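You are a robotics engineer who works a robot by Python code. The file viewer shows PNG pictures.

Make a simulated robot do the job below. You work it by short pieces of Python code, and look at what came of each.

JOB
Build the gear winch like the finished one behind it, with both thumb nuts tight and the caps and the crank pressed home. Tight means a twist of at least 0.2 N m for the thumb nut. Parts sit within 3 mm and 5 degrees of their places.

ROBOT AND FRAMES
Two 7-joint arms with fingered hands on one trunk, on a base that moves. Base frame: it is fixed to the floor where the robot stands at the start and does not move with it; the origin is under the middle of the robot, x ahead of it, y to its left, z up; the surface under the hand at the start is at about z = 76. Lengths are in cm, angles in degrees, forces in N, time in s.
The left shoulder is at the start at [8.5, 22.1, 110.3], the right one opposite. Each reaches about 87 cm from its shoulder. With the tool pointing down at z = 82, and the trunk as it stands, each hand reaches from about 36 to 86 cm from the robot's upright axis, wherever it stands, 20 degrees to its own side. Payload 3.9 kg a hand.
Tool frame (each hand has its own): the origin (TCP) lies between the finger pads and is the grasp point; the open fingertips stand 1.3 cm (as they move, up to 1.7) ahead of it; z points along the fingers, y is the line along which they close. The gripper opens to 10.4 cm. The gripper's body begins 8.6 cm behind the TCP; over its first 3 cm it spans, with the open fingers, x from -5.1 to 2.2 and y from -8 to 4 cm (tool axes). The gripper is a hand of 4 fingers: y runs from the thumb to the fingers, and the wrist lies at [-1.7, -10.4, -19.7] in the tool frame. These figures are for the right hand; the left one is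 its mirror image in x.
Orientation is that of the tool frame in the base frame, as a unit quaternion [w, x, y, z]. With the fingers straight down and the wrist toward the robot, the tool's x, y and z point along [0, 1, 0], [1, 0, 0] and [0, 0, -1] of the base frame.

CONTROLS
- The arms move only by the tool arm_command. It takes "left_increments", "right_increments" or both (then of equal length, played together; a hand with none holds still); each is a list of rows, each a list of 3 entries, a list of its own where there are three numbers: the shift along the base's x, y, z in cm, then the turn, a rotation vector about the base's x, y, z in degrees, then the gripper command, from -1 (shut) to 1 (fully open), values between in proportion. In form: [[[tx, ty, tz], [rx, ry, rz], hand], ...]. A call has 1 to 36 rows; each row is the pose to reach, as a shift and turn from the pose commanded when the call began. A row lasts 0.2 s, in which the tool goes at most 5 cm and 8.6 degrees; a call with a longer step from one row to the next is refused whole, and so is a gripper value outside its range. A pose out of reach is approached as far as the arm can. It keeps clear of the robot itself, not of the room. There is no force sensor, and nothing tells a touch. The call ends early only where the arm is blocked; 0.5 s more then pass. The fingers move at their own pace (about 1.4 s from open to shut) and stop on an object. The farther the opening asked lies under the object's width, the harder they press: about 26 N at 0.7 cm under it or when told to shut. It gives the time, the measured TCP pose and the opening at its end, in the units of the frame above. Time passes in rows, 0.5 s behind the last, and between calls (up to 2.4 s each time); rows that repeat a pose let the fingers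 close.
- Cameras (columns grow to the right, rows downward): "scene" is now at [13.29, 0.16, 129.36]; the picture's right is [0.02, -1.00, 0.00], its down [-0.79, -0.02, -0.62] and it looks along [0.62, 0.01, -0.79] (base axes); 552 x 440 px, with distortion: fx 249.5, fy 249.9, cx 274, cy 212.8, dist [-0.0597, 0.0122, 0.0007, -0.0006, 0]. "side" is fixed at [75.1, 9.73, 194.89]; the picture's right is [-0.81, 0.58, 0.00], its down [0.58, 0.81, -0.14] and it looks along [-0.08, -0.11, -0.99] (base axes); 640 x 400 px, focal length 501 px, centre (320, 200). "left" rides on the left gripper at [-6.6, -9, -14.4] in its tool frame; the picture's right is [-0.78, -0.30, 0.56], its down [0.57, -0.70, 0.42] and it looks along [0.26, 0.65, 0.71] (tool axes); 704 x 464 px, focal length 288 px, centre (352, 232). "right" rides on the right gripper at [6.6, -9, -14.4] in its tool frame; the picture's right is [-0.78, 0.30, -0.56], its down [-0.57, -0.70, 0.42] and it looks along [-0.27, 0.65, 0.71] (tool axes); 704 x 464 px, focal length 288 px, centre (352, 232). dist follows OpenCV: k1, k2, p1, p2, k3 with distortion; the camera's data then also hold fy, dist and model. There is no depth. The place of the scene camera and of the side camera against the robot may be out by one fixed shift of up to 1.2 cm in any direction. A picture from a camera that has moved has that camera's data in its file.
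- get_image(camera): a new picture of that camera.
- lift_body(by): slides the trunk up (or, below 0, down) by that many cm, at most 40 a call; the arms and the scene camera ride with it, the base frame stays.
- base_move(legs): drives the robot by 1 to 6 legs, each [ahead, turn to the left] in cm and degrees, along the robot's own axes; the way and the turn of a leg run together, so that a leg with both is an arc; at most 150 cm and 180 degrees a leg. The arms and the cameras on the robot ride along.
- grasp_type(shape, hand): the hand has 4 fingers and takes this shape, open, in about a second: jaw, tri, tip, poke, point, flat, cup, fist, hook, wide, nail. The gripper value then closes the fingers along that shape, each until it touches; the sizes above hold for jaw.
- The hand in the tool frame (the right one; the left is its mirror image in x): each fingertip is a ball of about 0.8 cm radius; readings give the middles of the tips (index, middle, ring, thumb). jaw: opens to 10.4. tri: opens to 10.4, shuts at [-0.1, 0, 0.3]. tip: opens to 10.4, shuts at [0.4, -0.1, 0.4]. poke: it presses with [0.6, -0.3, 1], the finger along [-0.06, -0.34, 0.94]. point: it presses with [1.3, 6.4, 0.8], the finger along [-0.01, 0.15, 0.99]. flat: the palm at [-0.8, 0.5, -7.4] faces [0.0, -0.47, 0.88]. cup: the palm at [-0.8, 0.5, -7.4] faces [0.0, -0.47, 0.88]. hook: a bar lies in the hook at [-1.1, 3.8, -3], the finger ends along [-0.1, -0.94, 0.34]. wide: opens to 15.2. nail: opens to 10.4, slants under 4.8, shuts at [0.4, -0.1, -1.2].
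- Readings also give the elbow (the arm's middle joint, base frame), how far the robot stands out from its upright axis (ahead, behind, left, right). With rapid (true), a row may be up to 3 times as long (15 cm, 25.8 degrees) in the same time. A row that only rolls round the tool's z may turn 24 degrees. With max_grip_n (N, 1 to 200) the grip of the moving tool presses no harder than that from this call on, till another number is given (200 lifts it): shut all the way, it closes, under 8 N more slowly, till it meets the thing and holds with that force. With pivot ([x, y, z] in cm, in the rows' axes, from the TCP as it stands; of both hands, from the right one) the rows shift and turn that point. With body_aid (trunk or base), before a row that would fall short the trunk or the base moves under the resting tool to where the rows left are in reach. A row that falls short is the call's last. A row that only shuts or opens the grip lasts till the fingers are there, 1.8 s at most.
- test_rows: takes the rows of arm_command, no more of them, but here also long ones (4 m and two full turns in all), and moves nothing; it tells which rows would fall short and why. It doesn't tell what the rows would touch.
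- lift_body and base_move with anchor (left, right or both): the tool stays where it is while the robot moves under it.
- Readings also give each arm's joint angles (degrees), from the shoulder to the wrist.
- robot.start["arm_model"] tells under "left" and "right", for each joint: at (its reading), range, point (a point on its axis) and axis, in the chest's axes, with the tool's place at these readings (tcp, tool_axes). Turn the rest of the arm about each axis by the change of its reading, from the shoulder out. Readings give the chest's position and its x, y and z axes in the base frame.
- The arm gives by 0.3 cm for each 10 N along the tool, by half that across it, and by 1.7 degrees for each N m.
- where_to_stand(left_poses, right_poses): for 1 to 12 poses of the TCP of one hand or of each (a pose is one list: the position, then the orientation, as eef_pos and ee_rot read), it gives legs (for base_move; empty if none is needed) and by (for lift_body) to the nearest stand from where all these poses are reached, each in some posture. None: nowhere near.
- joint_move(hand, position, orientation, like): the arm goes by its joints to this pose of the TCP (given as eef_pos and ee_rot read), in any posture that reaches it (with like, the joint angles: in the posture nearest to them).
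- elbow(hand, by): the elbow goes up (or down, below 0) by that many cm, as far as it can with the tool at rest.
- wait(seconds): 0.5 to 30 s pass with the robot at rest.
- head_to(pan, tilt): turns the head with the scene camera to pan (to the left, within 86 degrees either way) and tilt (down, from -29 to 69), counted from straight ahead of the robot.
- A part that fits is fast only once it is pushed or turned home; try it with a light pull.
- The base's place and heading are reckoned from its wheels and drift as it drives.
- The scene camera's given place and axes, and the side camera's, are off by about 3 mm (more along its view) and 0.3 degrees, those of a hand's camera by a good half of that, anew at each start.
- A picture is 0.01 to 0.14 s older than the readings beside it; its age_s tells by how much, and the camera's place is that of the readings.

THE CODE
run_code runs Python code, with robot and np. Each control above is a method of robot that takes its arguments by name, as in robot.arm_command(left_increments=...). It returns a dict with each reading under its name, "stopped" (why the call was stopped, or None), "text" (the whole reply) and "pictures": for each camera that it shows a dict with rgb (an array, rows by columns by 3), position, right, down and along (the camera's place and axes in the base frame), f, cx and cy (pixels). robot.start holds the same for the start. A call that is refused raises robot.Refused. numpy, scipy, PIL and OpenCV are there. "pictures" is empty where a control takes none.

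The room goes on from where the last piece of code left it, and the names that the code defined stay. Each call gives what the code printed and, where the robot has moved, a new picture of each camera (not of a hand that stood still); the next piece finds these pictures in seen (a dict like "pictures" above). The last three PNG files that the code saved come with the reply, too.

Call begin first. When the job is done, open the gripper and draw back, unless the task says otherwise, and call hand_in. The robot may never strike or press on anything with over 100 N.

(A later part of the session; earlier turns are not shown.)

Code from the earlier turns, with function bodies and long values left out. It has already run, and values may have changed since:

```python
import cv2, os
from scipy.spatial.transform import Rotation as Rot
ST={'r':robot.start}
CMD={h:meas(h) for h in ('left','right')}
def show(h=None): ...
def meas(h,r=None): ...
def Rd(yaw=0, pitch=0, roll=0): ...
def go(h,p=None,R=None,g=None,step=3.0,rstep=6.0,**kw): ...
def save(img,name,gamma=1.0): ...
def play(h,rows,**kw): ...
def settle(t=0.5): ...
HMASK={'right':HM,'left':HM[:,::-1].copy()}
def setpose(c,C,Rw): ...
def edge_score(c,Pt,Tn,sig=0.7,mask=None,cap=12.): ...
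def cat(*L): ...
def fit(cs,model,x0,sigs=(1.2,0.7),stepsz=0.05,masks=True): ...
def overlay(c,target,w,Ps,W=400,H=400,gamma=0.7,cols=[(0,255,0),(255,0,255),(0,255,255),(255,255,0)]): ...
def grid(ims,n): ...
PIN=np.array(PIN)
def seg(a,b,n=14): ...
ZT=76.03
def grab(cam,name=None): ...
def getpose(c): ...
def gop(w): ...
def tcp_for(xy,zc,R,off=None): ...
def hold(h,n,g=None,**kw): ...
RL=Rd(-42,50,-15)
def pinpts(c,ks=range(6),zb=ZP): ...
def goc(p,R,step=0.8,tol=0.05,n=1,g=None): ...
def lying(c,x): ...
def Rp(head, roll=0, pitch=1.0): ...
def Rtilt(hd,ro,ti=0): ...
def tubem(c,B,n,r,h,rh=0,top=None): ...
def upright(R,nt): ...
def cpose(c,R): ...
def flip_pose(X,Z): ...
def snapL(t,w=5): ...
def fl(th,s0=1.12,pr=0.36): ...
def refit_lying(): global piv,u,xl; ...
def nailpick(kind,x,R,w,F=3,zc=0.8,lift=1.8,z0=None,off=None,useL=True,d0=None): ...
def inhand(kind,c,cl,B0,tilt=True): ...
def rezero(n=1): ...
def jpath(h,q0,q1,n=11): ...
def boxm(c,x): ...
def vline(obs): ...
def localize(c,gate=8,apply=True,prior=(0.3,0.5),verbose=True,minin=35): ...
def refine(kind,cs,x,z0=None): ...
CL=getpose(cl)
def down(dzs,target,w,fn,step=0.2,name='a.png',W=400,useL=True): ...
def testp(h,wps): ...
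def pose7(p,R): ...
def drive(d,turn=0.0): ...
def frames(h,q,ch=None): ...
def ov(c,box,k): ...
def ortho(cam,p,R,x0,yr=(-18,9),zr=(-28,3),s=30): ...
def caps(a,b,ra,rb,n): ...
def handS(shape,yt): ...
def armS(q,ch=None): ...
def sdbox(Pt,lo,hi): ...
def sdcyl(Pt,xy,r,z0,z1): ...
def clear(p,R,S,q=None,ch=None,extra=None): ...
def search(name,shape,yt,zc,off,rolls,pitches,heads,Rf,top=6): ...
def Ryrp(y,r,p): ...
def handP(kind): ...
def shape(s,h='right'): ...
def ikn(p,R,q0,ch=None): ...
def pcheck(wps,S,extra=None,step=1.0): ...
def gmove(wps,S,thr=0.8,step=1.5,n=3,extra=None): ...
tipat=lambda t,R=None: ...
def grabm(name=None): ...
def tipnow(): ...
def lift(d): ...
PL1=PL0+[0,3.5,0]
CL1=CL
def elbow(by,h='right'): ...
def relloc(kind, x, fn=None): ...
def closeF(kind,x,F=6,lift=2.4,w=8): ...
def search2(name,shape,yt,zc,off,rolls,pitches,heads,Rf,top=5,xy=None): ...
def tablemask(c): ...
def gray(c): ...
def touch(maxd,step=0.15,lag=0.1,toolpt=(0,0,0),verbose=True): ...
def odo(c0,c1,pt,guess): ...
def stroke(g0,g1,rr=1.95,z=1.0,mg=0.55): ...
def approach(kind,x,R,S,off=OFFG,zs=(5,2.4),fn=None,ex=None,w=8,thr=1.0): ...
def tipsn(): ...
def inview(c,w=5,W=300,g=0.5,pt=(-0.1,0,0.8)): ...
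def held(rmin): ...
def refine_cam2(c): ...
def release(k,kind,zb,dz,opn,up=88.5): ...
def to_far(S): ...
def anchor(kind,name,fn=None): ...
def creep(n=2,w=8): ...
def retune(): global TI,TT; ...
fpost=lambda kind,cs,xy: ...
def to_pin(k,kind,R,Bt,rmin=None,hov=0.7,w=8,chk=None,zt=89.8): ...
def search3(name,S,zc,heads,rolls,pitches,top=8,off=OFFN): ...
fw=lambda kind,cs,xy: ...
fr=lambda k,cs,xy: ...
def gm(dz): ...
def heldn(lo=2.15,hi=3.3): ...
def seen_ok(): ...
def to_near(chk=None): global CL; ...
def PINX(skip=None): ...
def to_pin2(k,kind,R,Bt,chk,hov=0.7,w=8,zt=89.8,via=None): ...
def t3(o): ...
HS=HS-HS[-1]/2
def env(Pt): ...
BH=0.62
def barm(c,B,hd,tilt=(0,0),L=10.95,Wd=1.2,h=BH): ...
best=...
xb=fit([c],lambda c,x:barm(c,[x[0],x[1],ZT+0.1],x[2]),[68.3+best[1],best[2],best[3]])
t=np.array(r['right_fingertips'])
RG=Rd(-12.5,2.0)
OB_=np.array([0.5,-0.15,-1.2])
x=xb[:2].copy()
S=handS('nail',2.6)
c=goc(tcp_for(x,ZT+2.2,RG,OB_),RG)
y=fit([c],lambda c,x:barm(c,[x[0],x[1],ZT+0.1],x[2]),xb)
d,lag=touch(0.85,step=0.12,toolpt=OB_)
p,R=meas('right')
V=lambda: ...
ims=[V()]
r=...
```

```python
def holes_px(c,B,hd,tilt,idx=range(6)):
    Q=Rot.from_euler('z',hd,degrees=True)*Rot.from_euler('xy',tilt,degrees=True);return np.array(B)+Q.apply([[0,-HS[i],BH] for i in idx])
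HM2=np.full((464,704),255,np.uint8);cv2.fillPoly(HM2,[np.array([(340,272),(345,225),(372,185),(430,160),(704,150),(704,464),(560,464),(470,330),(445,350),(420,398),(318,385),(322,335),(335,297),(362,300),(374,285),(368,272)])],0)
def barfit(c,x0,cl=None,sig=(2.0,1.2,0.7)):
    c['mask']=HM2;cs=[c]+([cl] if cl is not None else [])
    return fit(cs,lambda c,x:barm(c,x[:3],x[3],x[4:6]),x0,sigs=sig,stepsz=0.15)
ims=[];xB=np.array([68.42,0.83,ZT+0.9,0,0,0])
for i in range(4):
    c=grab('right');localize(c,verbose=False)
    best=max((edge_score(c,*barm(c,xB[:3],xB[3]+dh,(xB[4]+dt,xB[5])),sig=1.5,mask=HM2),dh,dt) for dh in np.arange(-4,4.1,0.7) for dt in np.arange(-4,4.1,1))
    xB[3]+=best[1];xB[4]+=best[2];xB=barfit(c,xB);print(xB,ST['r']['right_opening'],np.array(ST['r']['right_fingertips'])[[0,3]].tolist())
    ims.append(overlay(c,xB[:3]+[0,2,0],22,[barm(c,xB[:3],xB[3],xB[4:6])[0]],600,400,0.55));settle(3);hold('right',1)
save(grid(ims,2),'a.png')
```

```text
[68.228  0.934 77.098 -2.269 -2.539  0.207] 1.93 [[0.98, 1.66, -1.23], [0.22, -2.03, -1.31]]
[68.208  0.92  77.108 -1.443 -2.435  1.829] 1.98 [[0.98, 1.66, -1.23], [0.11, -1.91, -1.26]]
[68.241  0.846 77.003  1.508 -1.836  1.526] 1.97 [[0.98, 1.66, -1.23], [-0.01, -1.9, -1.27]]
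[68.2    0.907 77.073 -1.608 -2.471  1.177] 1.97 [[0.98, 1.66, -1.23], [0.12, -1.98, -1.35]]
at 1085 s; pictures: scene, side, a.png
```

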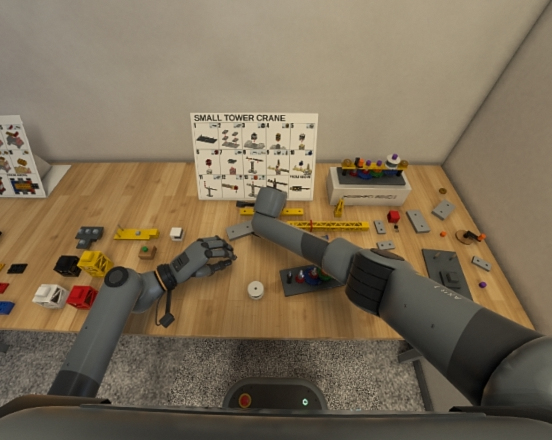

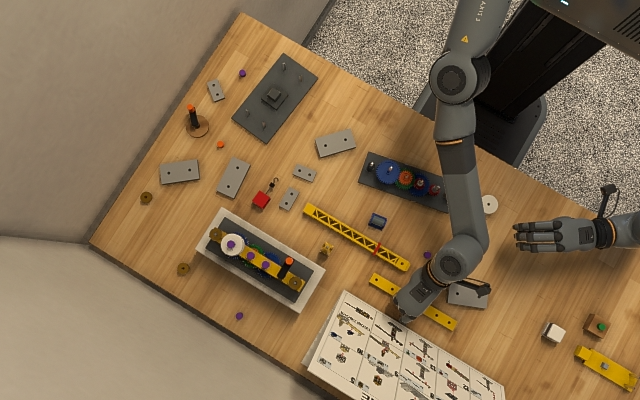

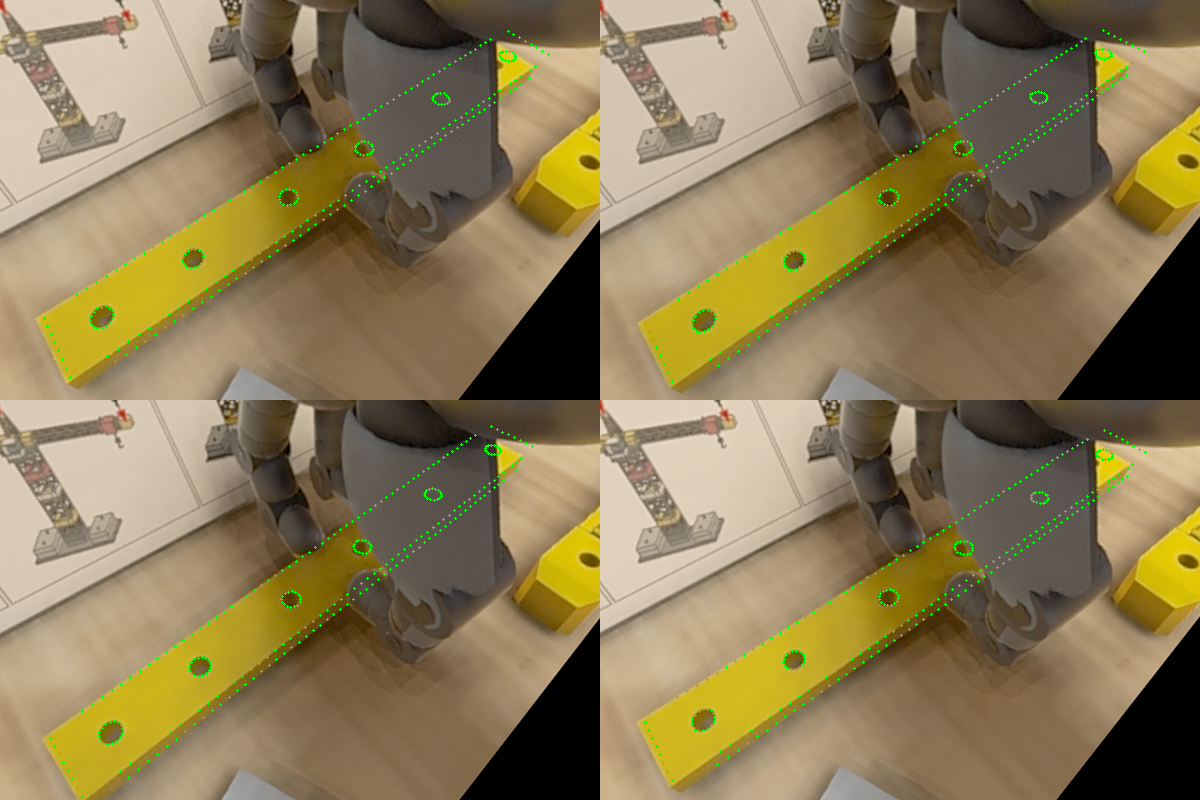

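```python
def holeuv(c,uv,r=9):
    g=c['rgb'][...,0].astype(float)+c['rgb'][...,1];u,v=uv
    for it in range(3):
        u0,v0=int(round(u)),int(round(v));w=g[v0-r:v0+r+1,u0-r:u0+r+1];t=np.percentile(w,80);m=np.clip(t*0.88-w,0,t*0.15);yy,xx=np.mgrid[-r:r+1,-r:r+1];u,v=u0+(m*xx).sum()/m.sum(),v0+(m*yy).sum()/m.sum()
    return np.array([u,v])
def burst(n=14,uv=(180,216),dt=None):
    out=[]
    for i in range(n):
        r=robot.get_image(camera='right');cc=r['pictures']['right'];uv=holeuv(cc,uv,12);out.append((r.get('clock'),*uv.round(1)))
        if dt: robot.wait(seconds=dt)
    print([tuple(float(v) if v is not None else v for v in o) for o in out]);return uv
uv=burst();uv=burst(12,uv,0.5)
```

```text
[(None, 176.7, 217.0), (None, 176.7, 217.0), (None, 176.7, 217.0), (None, 176.7, 217.0), (None, 176.7, 217.0), (None, 176.7, 217.0), (None, 176.7, 217.0), (None, 176.7, 217.0), (None, 176.7, 217.0), (None, 176.7, 217.0), (None, 176.7, 217.0), (None, 176.7, 217.0), (None, 176.7, 217.0), (None, 176.7, 217.0)]
[(None, 176.7, 217.0), (None, 177.0, 216.2), (None, 177.0, 216.3), (None, 177.0, 216.2), (None, 177.0, 216.3), (None, 177.0, 216.3), (None, 177.0, 216.2), (None, 176.0, 218.5), (None, 175.9, 218.6), (None, 175.9, 218.7), (None, 176.0, 218.6), (None, 175.9, 218.7)]
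at 1091 s; pictures: scene, side
```

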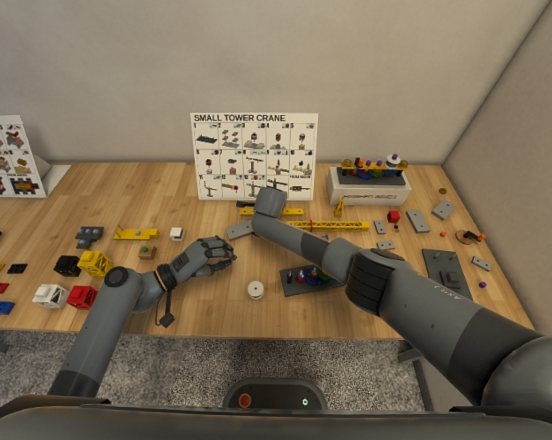

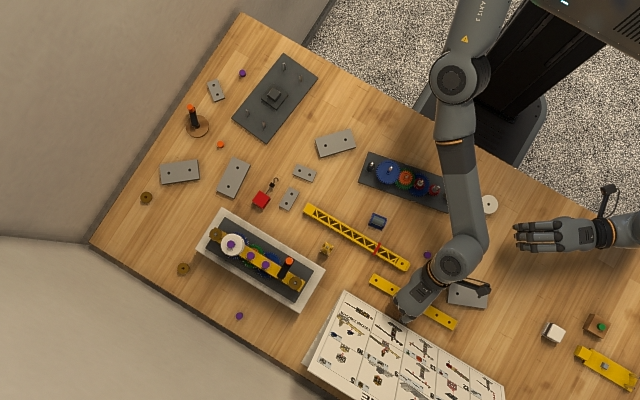

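```python
go('right',CMD['right'][0]+[0,0,-0.72],step=0.3);hold('right',1,gop(3.4));hold('right',2)
go('right',CMD['right'][0]+[0,-0.15,0.15]);c=grab('right');localize(c);y=fit([c],lambda c,x:barm(c,[x[0],x[1],ZT+0.1],x[2]),[68.25,0.9,-1],sigs=(2,1.2,0.7));print(y)
p,R=c.get('true',c['cmd']);print((p+R.apply(ST['r']['right_fingertips']))[[0,3]])
go('right',CMD['right'][0]+[0,0,-0.27],step=0.14)
hold('right',1,gop(1.9),max_grip_n=12);r=hold('right',4);print(r['right_opening'],r['right_fingertips'])
go('right',CMD['right'][0]+[0,0,0.9],step=0.3);print(ST['r']['right_opening'],ST['r']['right_fingertips'])
uv=burst(20,(177,217),0.5);print(ST['r']['right_opening'])
```

```text
loc right inl 36 / 87 tcp dev [-0.153 -0.148 -0.135] rot [0.028 0.151 0.107]
[68.551  0.901  0.53 ]
[[70.948  0.79  76.979]
 [65.906  1.058 76.959]]
1.92 [[0.85, 1.64, -1.15], [-1.09, -0.34, -5.38], [-2.99, -0.63, -6.23], [0.02, -1.93, -1.42]]
1.88 [[0.93, 1.55, -1.01], [-1.11, -0.47, -5.18], [-3.01, -0.6, -5.98], [-0.01, -1.96, -1.31]]
[(None, 170.3, 222.1), (None, 169.8, 223.4), (None, 170.1, 223.3), (None, 169.0, 226.5), (None, 170.5, 222.7), (None, 170.5, 222.2), (None, 169.8, 225.1), (None, 167.8, 228.7), (None, 169.0, 229.5), (None, 168.7, 229.4), (None, 167.7, 229.1), (None, 168.5, 229.6), (None, 168.8, 229.8), (None, 168.2, 229.5), (None, 167.9, 228.8), (None, 168.1, 228.9), (None, 168.5, 229.5), (None, 169.2, 229.5), (None, 167.8, 228.6), (None, 168.4, 229.4)]
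1.88
at 1110 s; pictures: scene, side
```

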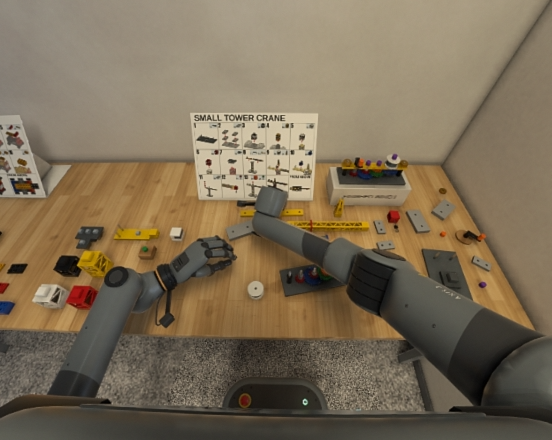

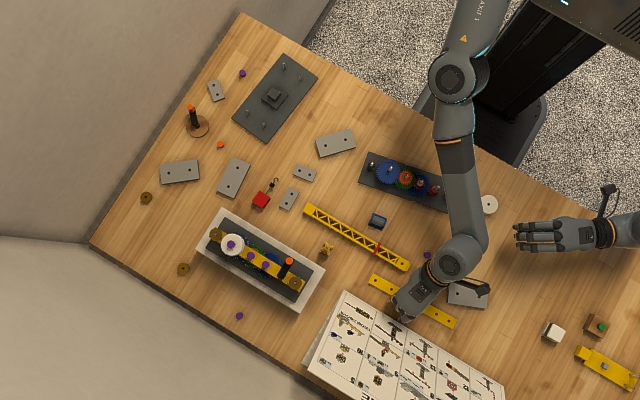

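```python
def barfind(c,xB,cl=None):
    xB=np.array(xB,float)
    best=max((edge_score(c,*barm(c,xB[:3],xB[3]+dh,(xB[4]+dt,xB[5])),sig=1.5,mask=HM2),dh,dt) for dh in np.arange(-6,6.1,0.7) for dt in np.arange(-4,4.1,1))
    xB[3]+=best[1];xB[4]+=best[2];return barfit(c,xB,cl)
c=grab('right');localize(c);xB=barfind(c,[68.4,0.9,77.05,1,0,0]);print(xB)
cl=grab('left');localize(cl,gate=16,prior=(0.6,0.8))
save(np.hstack([overlay(c,xB[:3]+[0,2,0],22,[barm(c,xB[:3],xB[3],xB[4:6])[0]],750,500,0.55),overlay(c,xB[:3]+[0,0,0.3],6,[[xB[:3]]],500,500,0.45)]),'a.png');uv=burst(12,uv,0.5)
```

```text
loc right inl 41 / 86 tcp dev [-0.076 -0.174 -0.053] rot [0.099 0.096 0.181]
[68.202  0.842 76.451  0.451 -2.486  1.434]
loc left inl 16 / 30 tcp dev [-0.374 -0.074  0.271] rot [ 0.151 -0.945 -0.774]
[(None, 167.6, 229.0), (None, 168.7, 229.8), (None, 168.9, 229.8), (None, 168.8, 229.7), (None, 168.7, 229.6), (None, 168.7, 229.7), (None, 168.1, 229.2), (None, 168.4, 229.0), (None, 168.2, 229.3), (None, 167.8, 229.0), (None, 168.3, 229.6), (None, 168.2, 229.5)]
at 1116 s; pictures: scene, side, a.png
```

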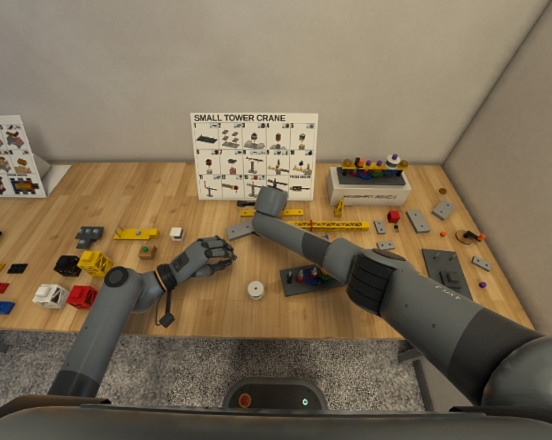

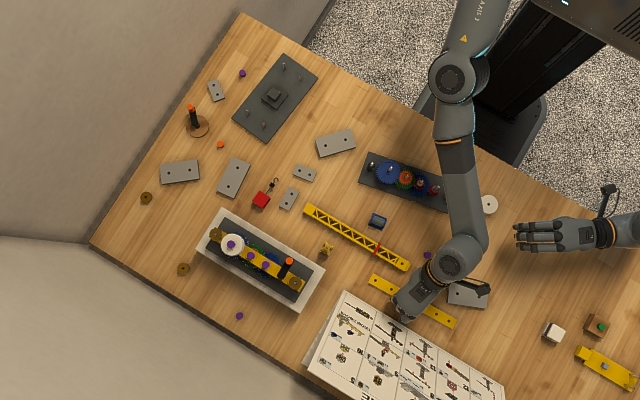

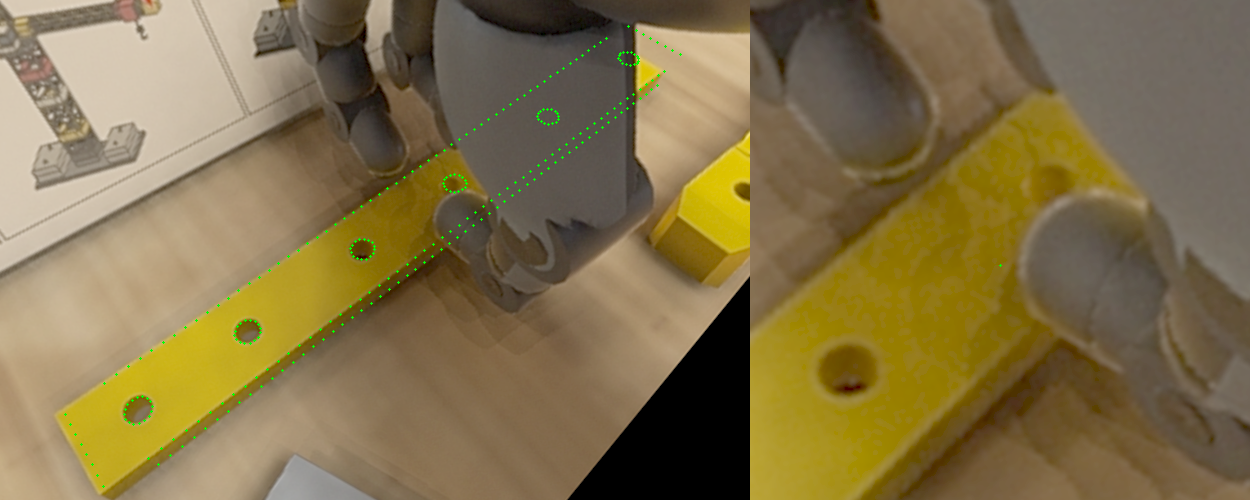

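```python
hold('right',1,gop(3.4));hold('right',2)
c=grab('right');localize(c);y=fit([c],lambda c,x:barm(c,[x[0],x[1],ZT+0.1],x[2]),[68.4,0.9,1],sigs=(2,1.2,0.7));print(y)
p,R=c.get('true',c['cmd']);t=(p+R.apply(ST['r']['right_fingertips']))[[0,3]];print(t)
go('right',CMD['right'][0]+[y[0]-t[:,0].mean(),0,-0.55],step=0.3)
d,lag=touch(0.7,step=0.12,toolpt=OB_)
if lag is not None:
    hold('right',1,-1,max_grip_n=9);r=hold('right',4);print(r['right_opening'],r['right_fingertips']);a1=inview(grab('right'),7,450,0.45,pt=(0.5,0,-0.8))
    go('right',CMD['right'][0]+[0,0,1.0],step=0.5);print(ST['r']['right_opening'],ST['r']['right_fingertips']);a2=inview(grab('right'),7,450,0.45,pt=(0.5,0,-0.8))
    uv=burst(20,(175,219),0.5);print(ST['r']['right_opening'],ST['r']['right_fingertips'])
    save(np.hstack([a1,a2,inview(grab('right'),7,450,0.45,pt=(0.5,0,-0.8))]),'a.png')
```

```text
loc right inl 43 / 86 tcp dev [-0.077 -0.145 -0.08 ] rot [0.043 0.076 0.134]
[68.325  0.841  1.234]
[[71.082  0.8   77.759]
 [66.007  1.084 77.611]]
cmd 0.12 lag 0.048 [0.003 0.064] [-0.105  0.001  0.   ] 106 [0. 0. 0.]
cmd 0.24 lag 0.128 [0.005 0.097] [0.    0.13  0.064] 96 [0. 0. 0.]
cmd 0.36 lag 0.181 [-0.01   0.149] [0.104 0.008 0.177] 77 [ 0.    0.   -0.12]
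1.82 [[0.92, 1.53, -1.11], [-1.12, -0.4, -5.45], [-3.03, -0.58, -6.12], [0.01, -2.02, -1.29]]
1.74 [[0.92, 1.53, -1.11], [-1.12, -0.3, -5.73], [-2.99, -0.46, -6.38], [0.01, -2.02, -1.29]]
[(None, 171.1, 229.2), (None, 171.1, 229.2), (None, 171.2, 229.1), (None, 171.2, 229.2), (None, 171.1, 229.2), (None, 171.1, 229.1), (None, 172.0, 226.4), (None, 172.3, 225.5), (None, 172.3, 225.5), (None, 172.3, 225.5), (None, 172.3, 225.5), (None, 172.3, 225.5), (None, 172.3, 225.5), (None, 172.3, 225.5), (None, 172.3, 225.5), (None, 172.3, 225.5), (None, 172.3, 225.5), (None, 172.3, 225.5), (None, 172.3, 225.5), (None, 172.3, 225.5)]
1.74 [[0.92, 1.53, -1.11], [-1.12, -0.3, -5.73], [-2.99, -0.46, -6.38], [0.01, -2.02, -1.29]]
at 1133 s; pictures: scene, side, a.png
```

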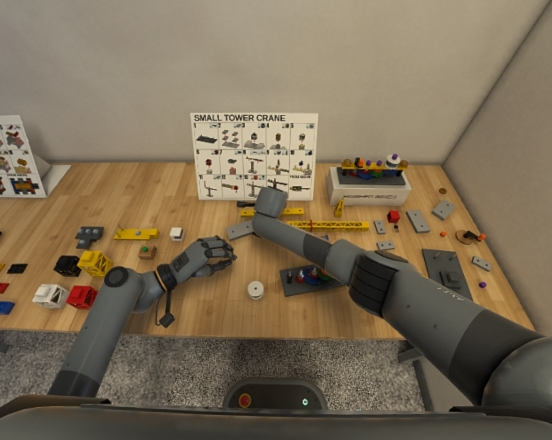

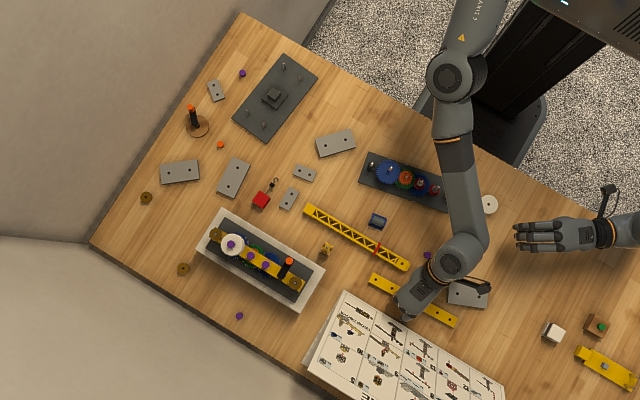

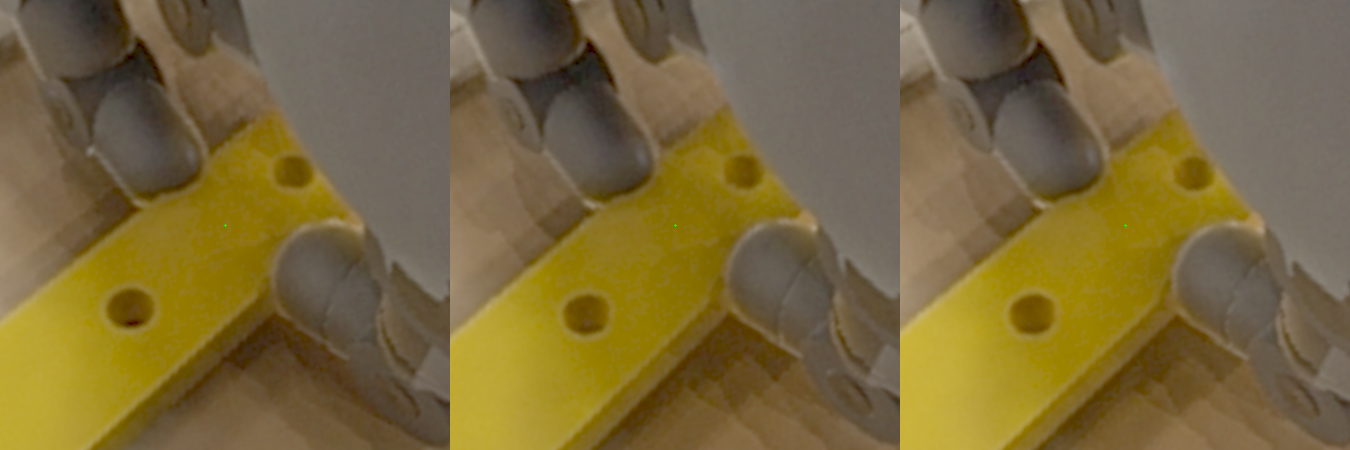

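```python
p,R=CMD['right'];p=p.copy()
for i in range(5):
    play('right',[(p+[0,0,0.8],R,-1),(p+[-0.6,0.8,0.8],R,-1),(p+[0,0,0.4],R,-1),(p,R,-1)]);uv=burst(3,uv,0.7)
print(ST['r']['right_opening'],ST['r']['right_fingertips'])
c=grab('right');localize(c);xB=barfind(c,[68.3,0.9,76.9,1,0,0]);print(xB)
save(overlay(c,xB[:3]+[0,2,0],22,[barm(c,xB[:3],xB[3],xB[4:6])[0]],750,500,0.55),'a.png')
```

```text
[(None, 172.3, 225.5), (None, 172.3, 225.5), (None, 172.3, 225.5)]
[(None, 172.3, 225.6), (None, 172.4, 225.5), (None, 172.4, 225.5)]
[(None, 172.4, 225.5), (None, 172.4, 225.5), (None, 172.4, 225.5)]
[(None, 172.4, 225.5), (None, 172.5, 225.5), (None, 170.5, 231.3)]
[(None, 170.3, 232.3), (None, 172.1, 226.4), (None, 172.2, 226.3)]
1.74 [[0.92, 1.53, -1.11], [-1.12, -0.3, -5.73], [-2.99, -0.46, -6.38], [-0.06, -1.99, -1.28]]
loc right inl 47 / 85 tcp dev [-0.216 -0.101 -0.079] rot [0.006 0.163 0.027]
[68.084  0.802 76.738  4.189  2.987  2.082]
at 1149 s; pictures: scene, side, a.png
```

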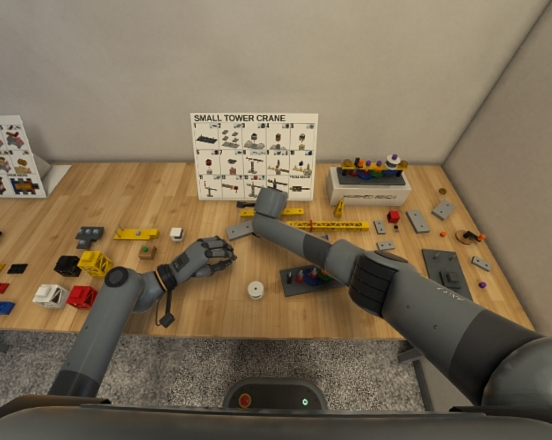

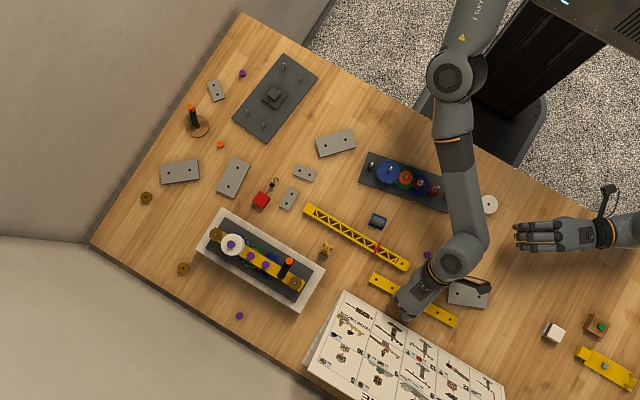

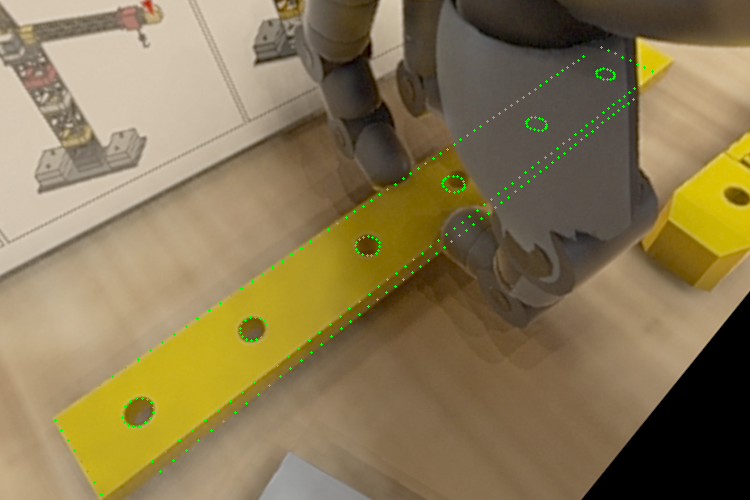

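```python
def barm(c,B,hd,tilt=(0,0),Wd=1.2,h=BH):
    Q=Rot.from_euler('z',hd,degrees=True)*Rot.from_euler('xy',tilt,degrees=True);f=lambda v:np.array(B)+Q.apply(v);L0,L1=11.07,-10.82
    Ls=[seg(f([s*Wd,L0,h]),f([s*Wd,L1,h]),60) for s in(1,-1)]+[seg(f([-Wd,L0,0]),f([-Wd,L1,0]),60)]+[seg(f([-Wd,s,h]),f([Wd,s,h]),12) for s in(L0,L1)]
    t=np.linspace(0,2*np.pi,16,endpoint=False)
    for s in HS: Ls.append((f(np.c_[0.34*np.cos(t),-s+0.34*np.sin(t),np.full(16,h)]),Q.apply(np.c_[-np.sin(t),np.cos(t),0*t])))
    return cat(*Ls)
HM2=np.full((464,704),255,np.uint8);cv2.fillPoly(HM2,[np.array([(340,272),(345,225),(372,185),(430,160),(704,150),(704,464),(560,464),(474,326),(440,360),(420,398),(318,385),(322,335),(335,297),(362,300),(374,285),(368,272)])],0)
def barq(x): return Rot.from_euler('z',x[3],degrees=True)*Rot.from_euler('xy',x[4:6],degrees=True)
sols=[]
for t in(-3,-1,1,3):
    for hd in(0,2,4):
        y=barfit(c,[68.2,0.85,76.85,hd,t,0]);sols.append((edge_score(c,*barm(c,y[:3],y[3],y[4:6]),sig=0.7,mask=HM2),y))
sols.sort(key=lambda s:-s[0]);[print(round(s[0],1),s[1]) for s in sols[:4]];xB=sols[0][1]
p,R=c['true'];BT=R.inv().apply(xB[:3]-p);BQ=R.inv()*barq(xB);print(BT)
PC=(PIN[0,:2]+PIN[5,:2])/2;HD=np.degrees(np.arctan2(*( (PIN[5,:2]-PIN[0,:2])*[1,-1] )));print(PC,HD)
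def barpose(z,xy=None,hd=None):
    Q=Rot.from_euler('z',HD if hd is None else hd,degrees=True);R=Q*BQ.inv();return np.r_[PC if xy is None else xy,z]-R.apply(BT),R
wps=[(CMD['right'][0]+[-1,0,6],RG),([63,-9,88.5],RG),barpose(88.3),barpose(81)]
print(testp('right',wps));pcheck(wps,handS('nail',1.8))
save(overlay(c,xB[:3]+[0,2,0],22,[barm(c,xB[:3],xB[3],xB[4:6])[0]],750,500,0.55),'a.png')
```

```text
184.2 [67.916  0.757 77.121  1.33  -2.479  0.707]
181.6 [67.974  0.761 77.018  1.677 -1.914  0.39 ]
181.6 [67.995  0.751 76.969  1.99  -1.199  0.274]
181.6 [67.996  0.751 76.968  1.999 -1.174  0.211]
[ 0.222 -0.318 -0.621]
[ 44.724 -13.443] 10.941421339349386
every row is in reach
pcheck (3.06, 'sheet', 19, 67, array([68.3,  0.6, 77.4])) ikerr 0.00 [  5.  46. -56. 118.  -9. -64.  75.]
at 1149 s; pictures: scene, side, a.png
```

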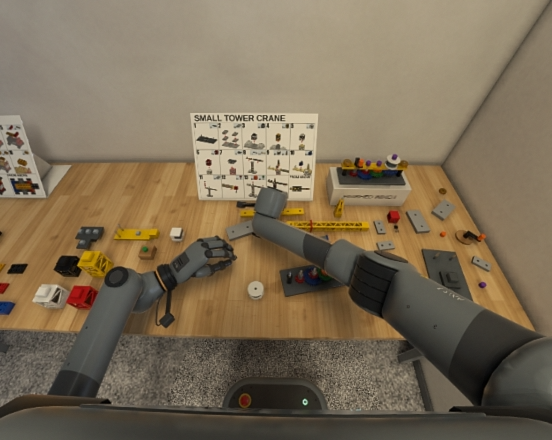

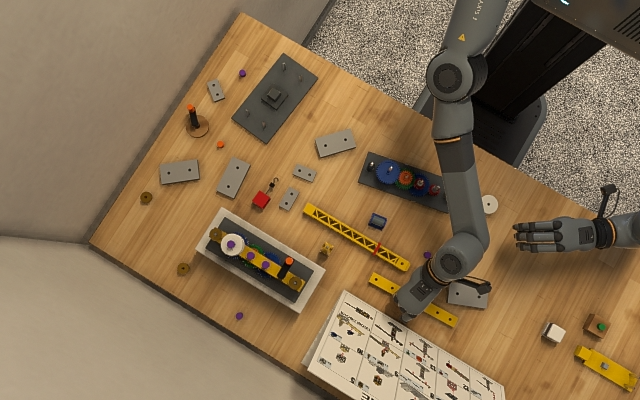

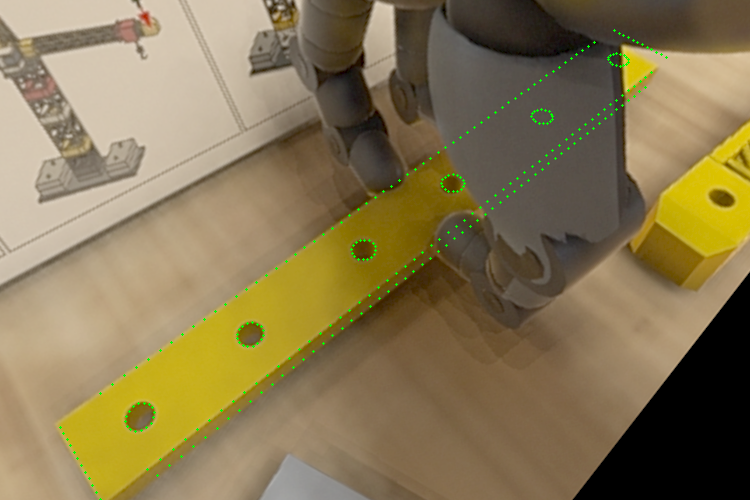

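```python
Q=Rot.from_euler('z',2.0,degrees=True);BQ=R.inv()*Q;BT=np.array([0.25,-0.25,-0.45]);hb=lambda:heldn(3.1,4.2)
SB=handS('nail',1.8)
gmove([(CMD['right'][0]+[-1.5,0,6],RG)],SB,thr=1.5,step=0.8,n=12);hb()
gmove([([62,-8,88],RG)],SB,thr=1.5,step=1.0,n=14);hb()
gmove([barpose(88.3)],SB,thr=1.5,step=1.0,n=20);hb();show('right')
def left_watch():
    global CL
    go('left',PL1,RL,step=2.5);settle()
    cl=grab('left');setpose(cl,*CL1);o=localize(cl,gate=16,prior=(0.6,0.8));localize(cl,gate=5,prior=(0.1,0.2))
    refine_cam2(cl);CL=getpose(cl);CMD['left']=(PL1+CL[0]-CL1[0],RL);print(CL[0]-CL1[0]);return cl
cl=left_watch();c=rezero()
p,R=c['true'];xB=np.r_[p+R.apply(BT),HD,0,0];xB=barfind(c,xB);print(xB)
save(np.vstack([overlay(c,xB[:3]+[0,2,0],24,[barm(c,xB[:3],xB[3],xB[4:6])[0],pinpts(c)],900,450,0.55),overlay(cl,xB[:3]+[0,4,-2],16,[barm(cl,xB[:3],xB[3],xB[4:6])[0],pinpts(cl)],900,450,0.55)]),'a.png')
```

```text
min clear 3.05 now (np.float64(6.170296518613554), 'jib', np.int64(10))
gap 3.62 min clear 6.17 now (np.float64(9.627194294260317), 'jib', np.int64(10))
gap 3.58 min clear 9.32 now (np.float64(14.73529635228806), 'jib', np.int64(19))
gap 3.58 right pos [ 45.27  -13.961  87.7  ] dev [ 0.297 -0.252 -0.158] drot [ 0.221  0.143 -0.059] open 1.78 elbow [30.42, -33.44, 106.0] j [10.1, 49.9, -54.5, 129.4, -1.6, -76.6, 73.1]
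loc left inl 23 / 38 tcp dev [-0.289  0.057  0.165] rot [-0.131 -0.854 -0.814]
loc left inl 23 / 33 tcp dev [-0.288  0.059  0.162] rot [-0.015 -0.008 -0.005]
refine [-0.109 -0.155  0.069  0.114]
[-0.084  0.154 -0.133]
loc right inl 161 / 217 tcp dev [-0.357  0.19   0.025] rot [ 0.07   0.141 -0.074]
[ 44.679 -13.513  88.118  10.609  -0.826   2.113]
at 1160 s; pictures: scene, right, left, side, a.png
```

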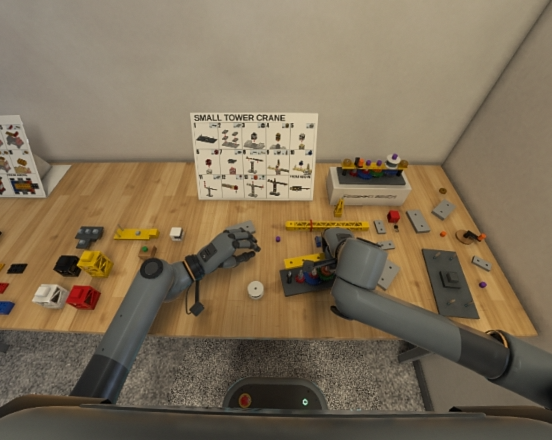

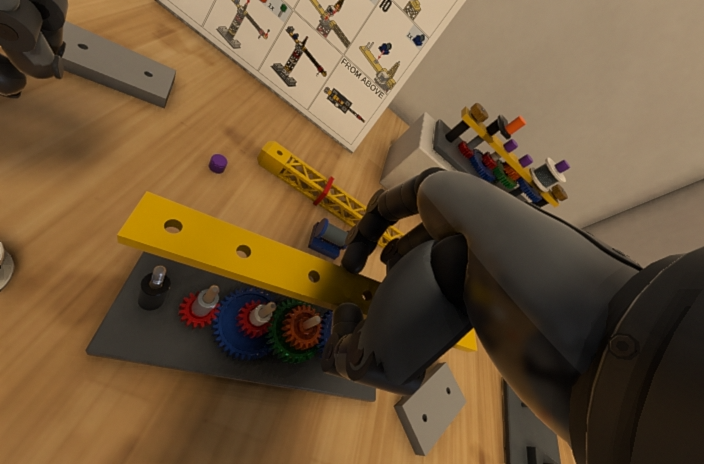

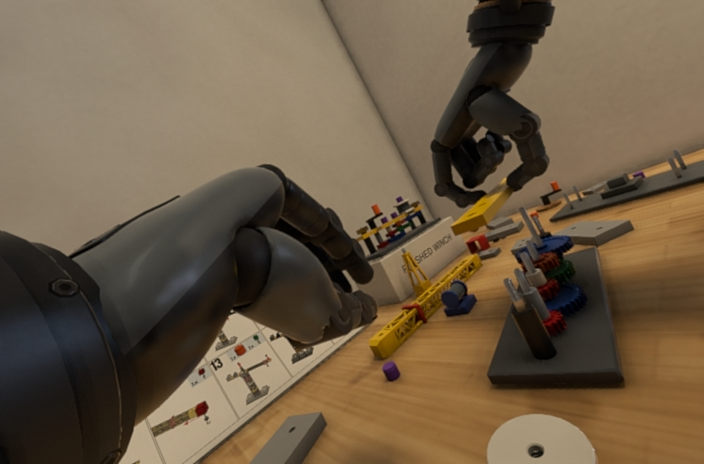

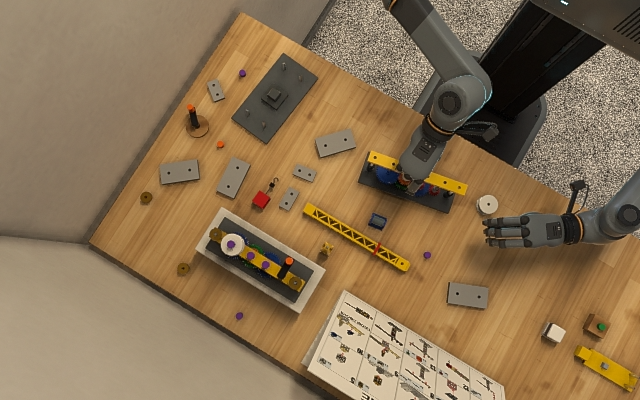

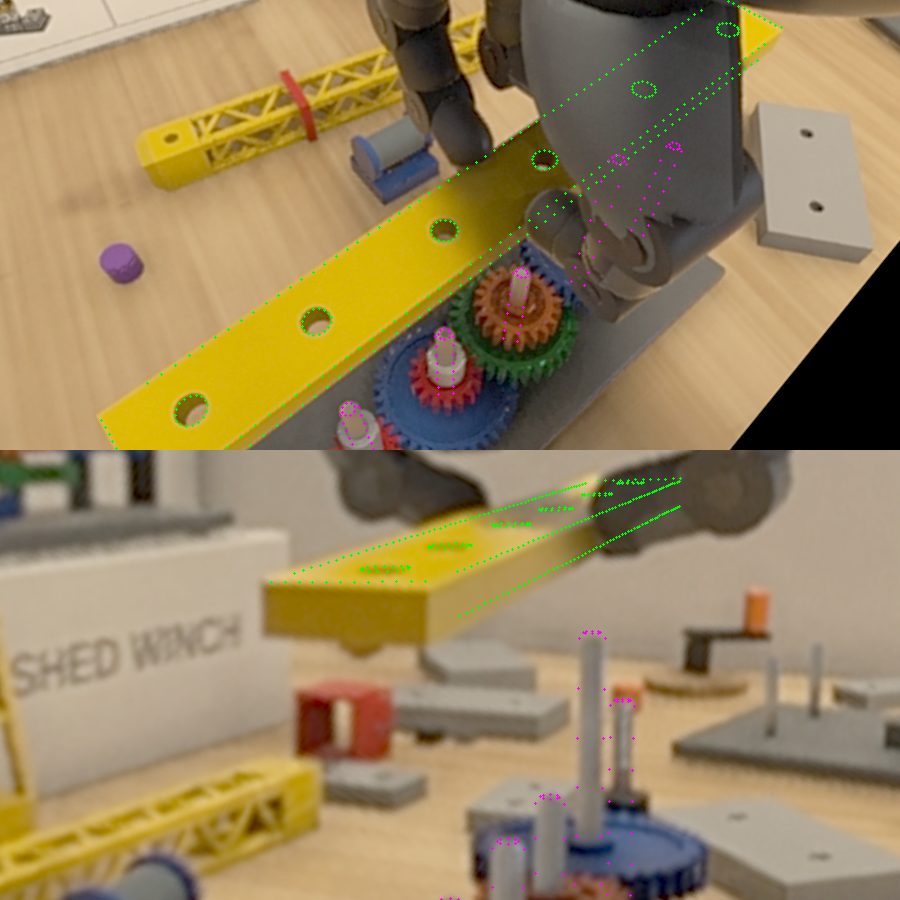

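```python
import inspect
c=grabm();cl=grab('left');cs=grab('scene')
save(c['rgb'],'r.png',0.8);save(cl['rgb'],'l.png',0.8);save(cs['rgb'],'s.png',0.8)
show()
```

```text
left pos [47.08   5.494 88.15 ] dev [ 0.202 -0.251  0.427] drot [-0.057 -0.803 -0.824] open 0.56 elbow [-10.76, 29.6, 98.66] j [-16.8, 19.9, -10.7, 114.1, 100.0, -41.5, -74.0]
right pos [ 45.3   -13.942  87.66 ] dev [ 0.357 -0.19  -0.025] drot [-0.07  -0.141  0.074] open 1.78 elbow [30.42, -33.44, 106.0] j [10.1, 49.8, -54.5, 129.3, -1.5, -76.7, 73.1]
at 1160 s; pictures: r.png, l.png, s.png
```

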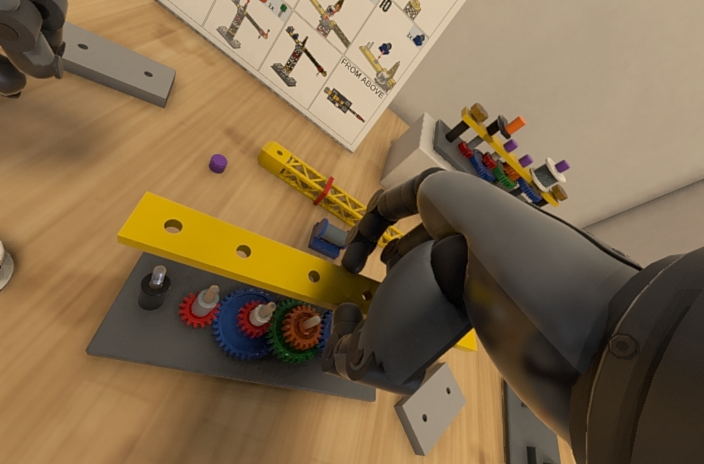

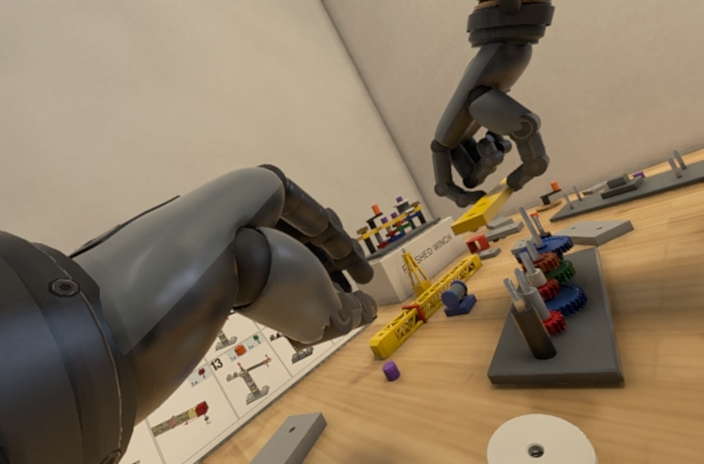

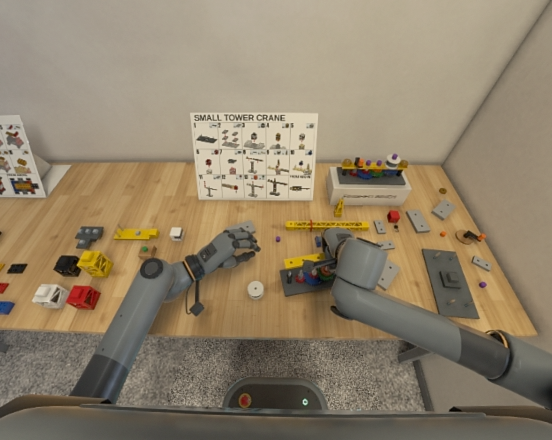

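```python
def barm(c,B,hd,tilt=(0,0),Wd=1.2,h=None):
    h=BH if h is None else h
    Q=Rot.from_euler('z',hd,degrees=True)*Rot.from_euler('xy',tilt,degrees=True);f=lambda v:np.array(B)+Q.apply(v);L0,L1=11.07,-10.82
    Ls=[seg(f([s*Wd,L0,h]),f([s*Wd,L1,h]),60) for s in(1,-1)]+[seg(f([-Wd,L0,0]),f([-Wd,L1,0]),60)]+[seg(f([-Wd,L0,h]),f([Wd,L0,h]),12)]
    if c.get('hand')=='left':
        Ls=[seg(f([s*Wd,L0,h]),f([s*Wd,1,h]),30) for s in(1,-1)]+[seg(f([-Wd,L0,0]),f([-Wd,1,0]),30)]+[seg(f([-Wd,L0,z]),f([Wd,L0,z]),20) for z in(0,h)]+[seg(f([s*Wd,L0,0]),f([s*Wd,L0,h]),8) for s in(1,-1)]
        return cat(*Ls)
    t=np.linspace(0,2*np.pi,16,endpoint=False)
    for s in HS: Ls.append((f(np.c_[0.34*np.cos(t),-s+0.34*np.sin(t),np.full(16,h)]),Q.apply(np.c_[-np.sin(t),np.cos(t),0*t])))
    return cat(*Ls)
c=grab('right');localize(c);cl=grab('left');setpose(cl,*CL);localize(cl,apply=False)
c['mask']=HM2
x0=np.r_[xB,0.75];x0[2]-=0.13
xx=fit([c,cl],lambda c,x:barm(c,x[:3],x[3],x[4:6],h=x[6]),x0,sigs=(1.5,1.0,0.7),stepsz=0.1)
print(xx)
def holes(x,z=0): return np.array([x[:3]+barq(x).apply([0,-s,z]) for s in HS])
print(holes(xx)[:,:2]-PIN[:,:2]);print(holes(xx)[:,2])
fn=lambda cc:[barm(cc,xx[:3],xx[3],xx[4:6],h=xx[6])[0],pinpts(cc,zb=81)]
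save(grid([overlay(c,[44,-9,85],20,fn(c),750,750,0.6),overlay(cl,[44,-9,85],14,fn(cl),750,750,0.6)],2),'a.png')
```

```text
loc right inl 168 / 233 tcp dev [-0.017  0.026 -0.01 ] rot [-0.006 -0.021 -0.035]
loc left inl 23 / 36 tcp dev [-0.227 -0.113  0.34 ] rot [ 0.054  0.098 -0.067]
[ 44.698 -13.481  87.984  10.435  -1.101  -0.028   0.746]
[[ 0.057 -0.025]
 [ 0.042 -0.027]
 [ 0.011 -0.032]
 [-0.029 -0.039]
 [-0.065 -0.045]
 [-0.109 -0.052]]
[87.802 87.863 87.938 88.006 88.087 88.167]
at 1160 s; pictures: a.png
```

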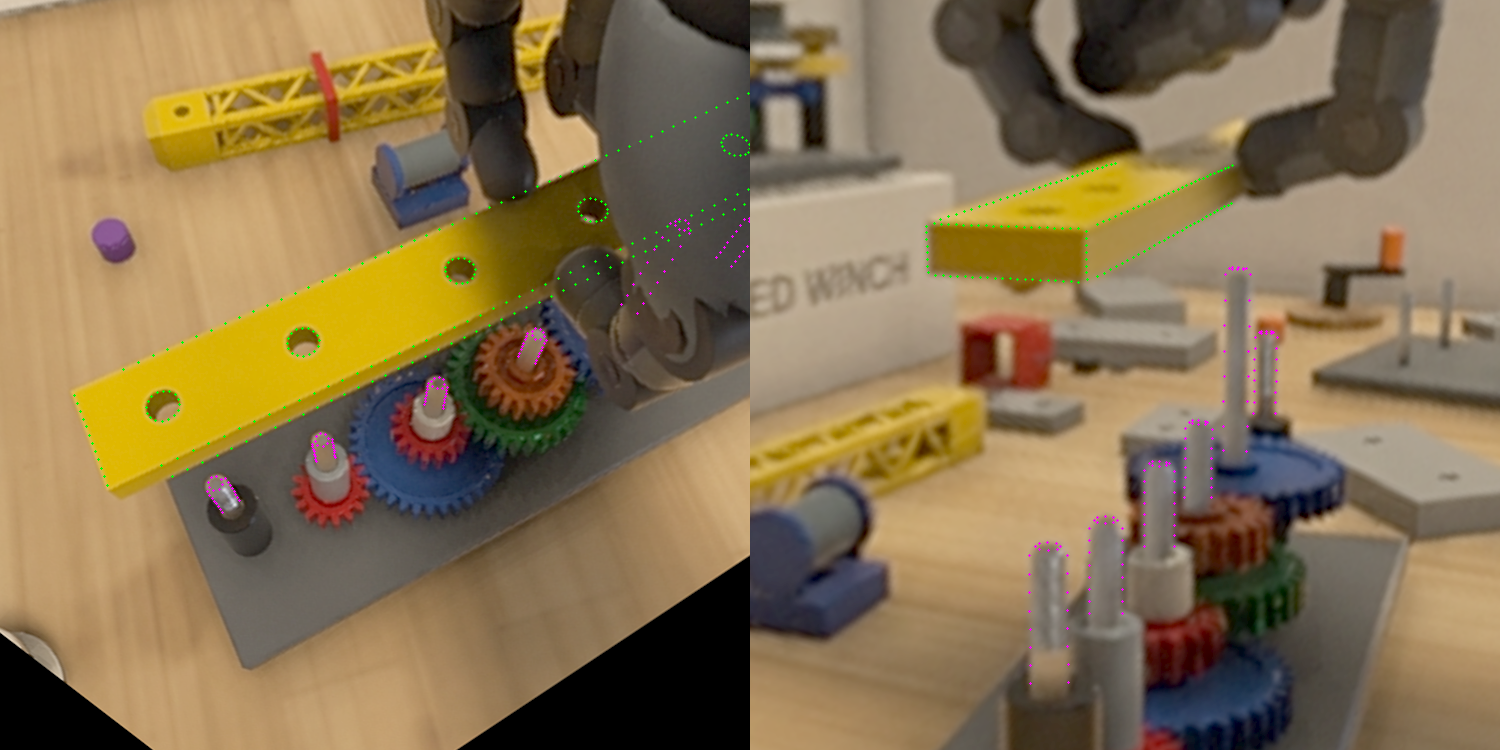

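```python
BH=0.77
xB=xx[:6].copy()
def bmeas(name='a.png',w=(20,14),tgt=None,search=True):
    global xB,c,cl
    c=grab('right');localize(c);cl=grab('left');setpose(cl,*CL);c['mask']=HM2
    xB=barfind(c,xB,cl) if search else barfit(c,xB,cl)
    print('xB',xB);print('err a',holes(xB)[:,0]-PIN[:,0],'\nerr l',holes(xB)[:,1]-PIN[:,1],'\nz',holes(xB)[:,2])
    fn=lambda cc:[barm(cc,xB[:3],xB[3],xB[4:6])[0],pinpts(cc,zb=81)]
    t=[44,-9,xB[2]-1.5] if tgt is None else tgt
    save(grid([overlay(c,t,w[0],fn(c),750,750,0.6),overlay(cl,t,w[1],fn(cl),750,750,0.6)],2),name)
def bmove(z,step=0.4,rot=1.0,lat=1.0,tilt=1.0,off=(0,0),dyaw=0):
    global xB
    p,R=CMD['right'];B=xB[:3].copy()
    tgtx=np.r_[B[:2]+lat*(PC-B[:2])+off,z,xB[3]+rot*(HD-xB[3])+dyaw,xB[4]*(1-tilt),xB[5]]
    dR=barq(tgtx)*barq(xB).inv()
    go('right',tgtx[:3]+dR.apply(p-B),dR*R,step=step,rstep=1.0);xB=tgtx;hb()
PC=np.array(PC[:2],float)
bmove(86.25);bmeas()
```

```text
gap 3.58 loc right inl 149 / 205 tcp dev [-0.058 -0.071  0.01 ] rot [-0.138 -0.068  0.258]
xB [ 44.526 -13.566  86.533  10.172  -2.092  -0.223]
err a [-0.07  -0.1   -0.15  -0.207 -0.262 -0.326] 
err l [-0.106 -0.11  -0.116 -0.124 -0.132 -0.141] 
z [86.186 86.302 86.444 86.575 86.728 86.88 ]
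at 1161 s; pictures: scene, right, side, a.png
```

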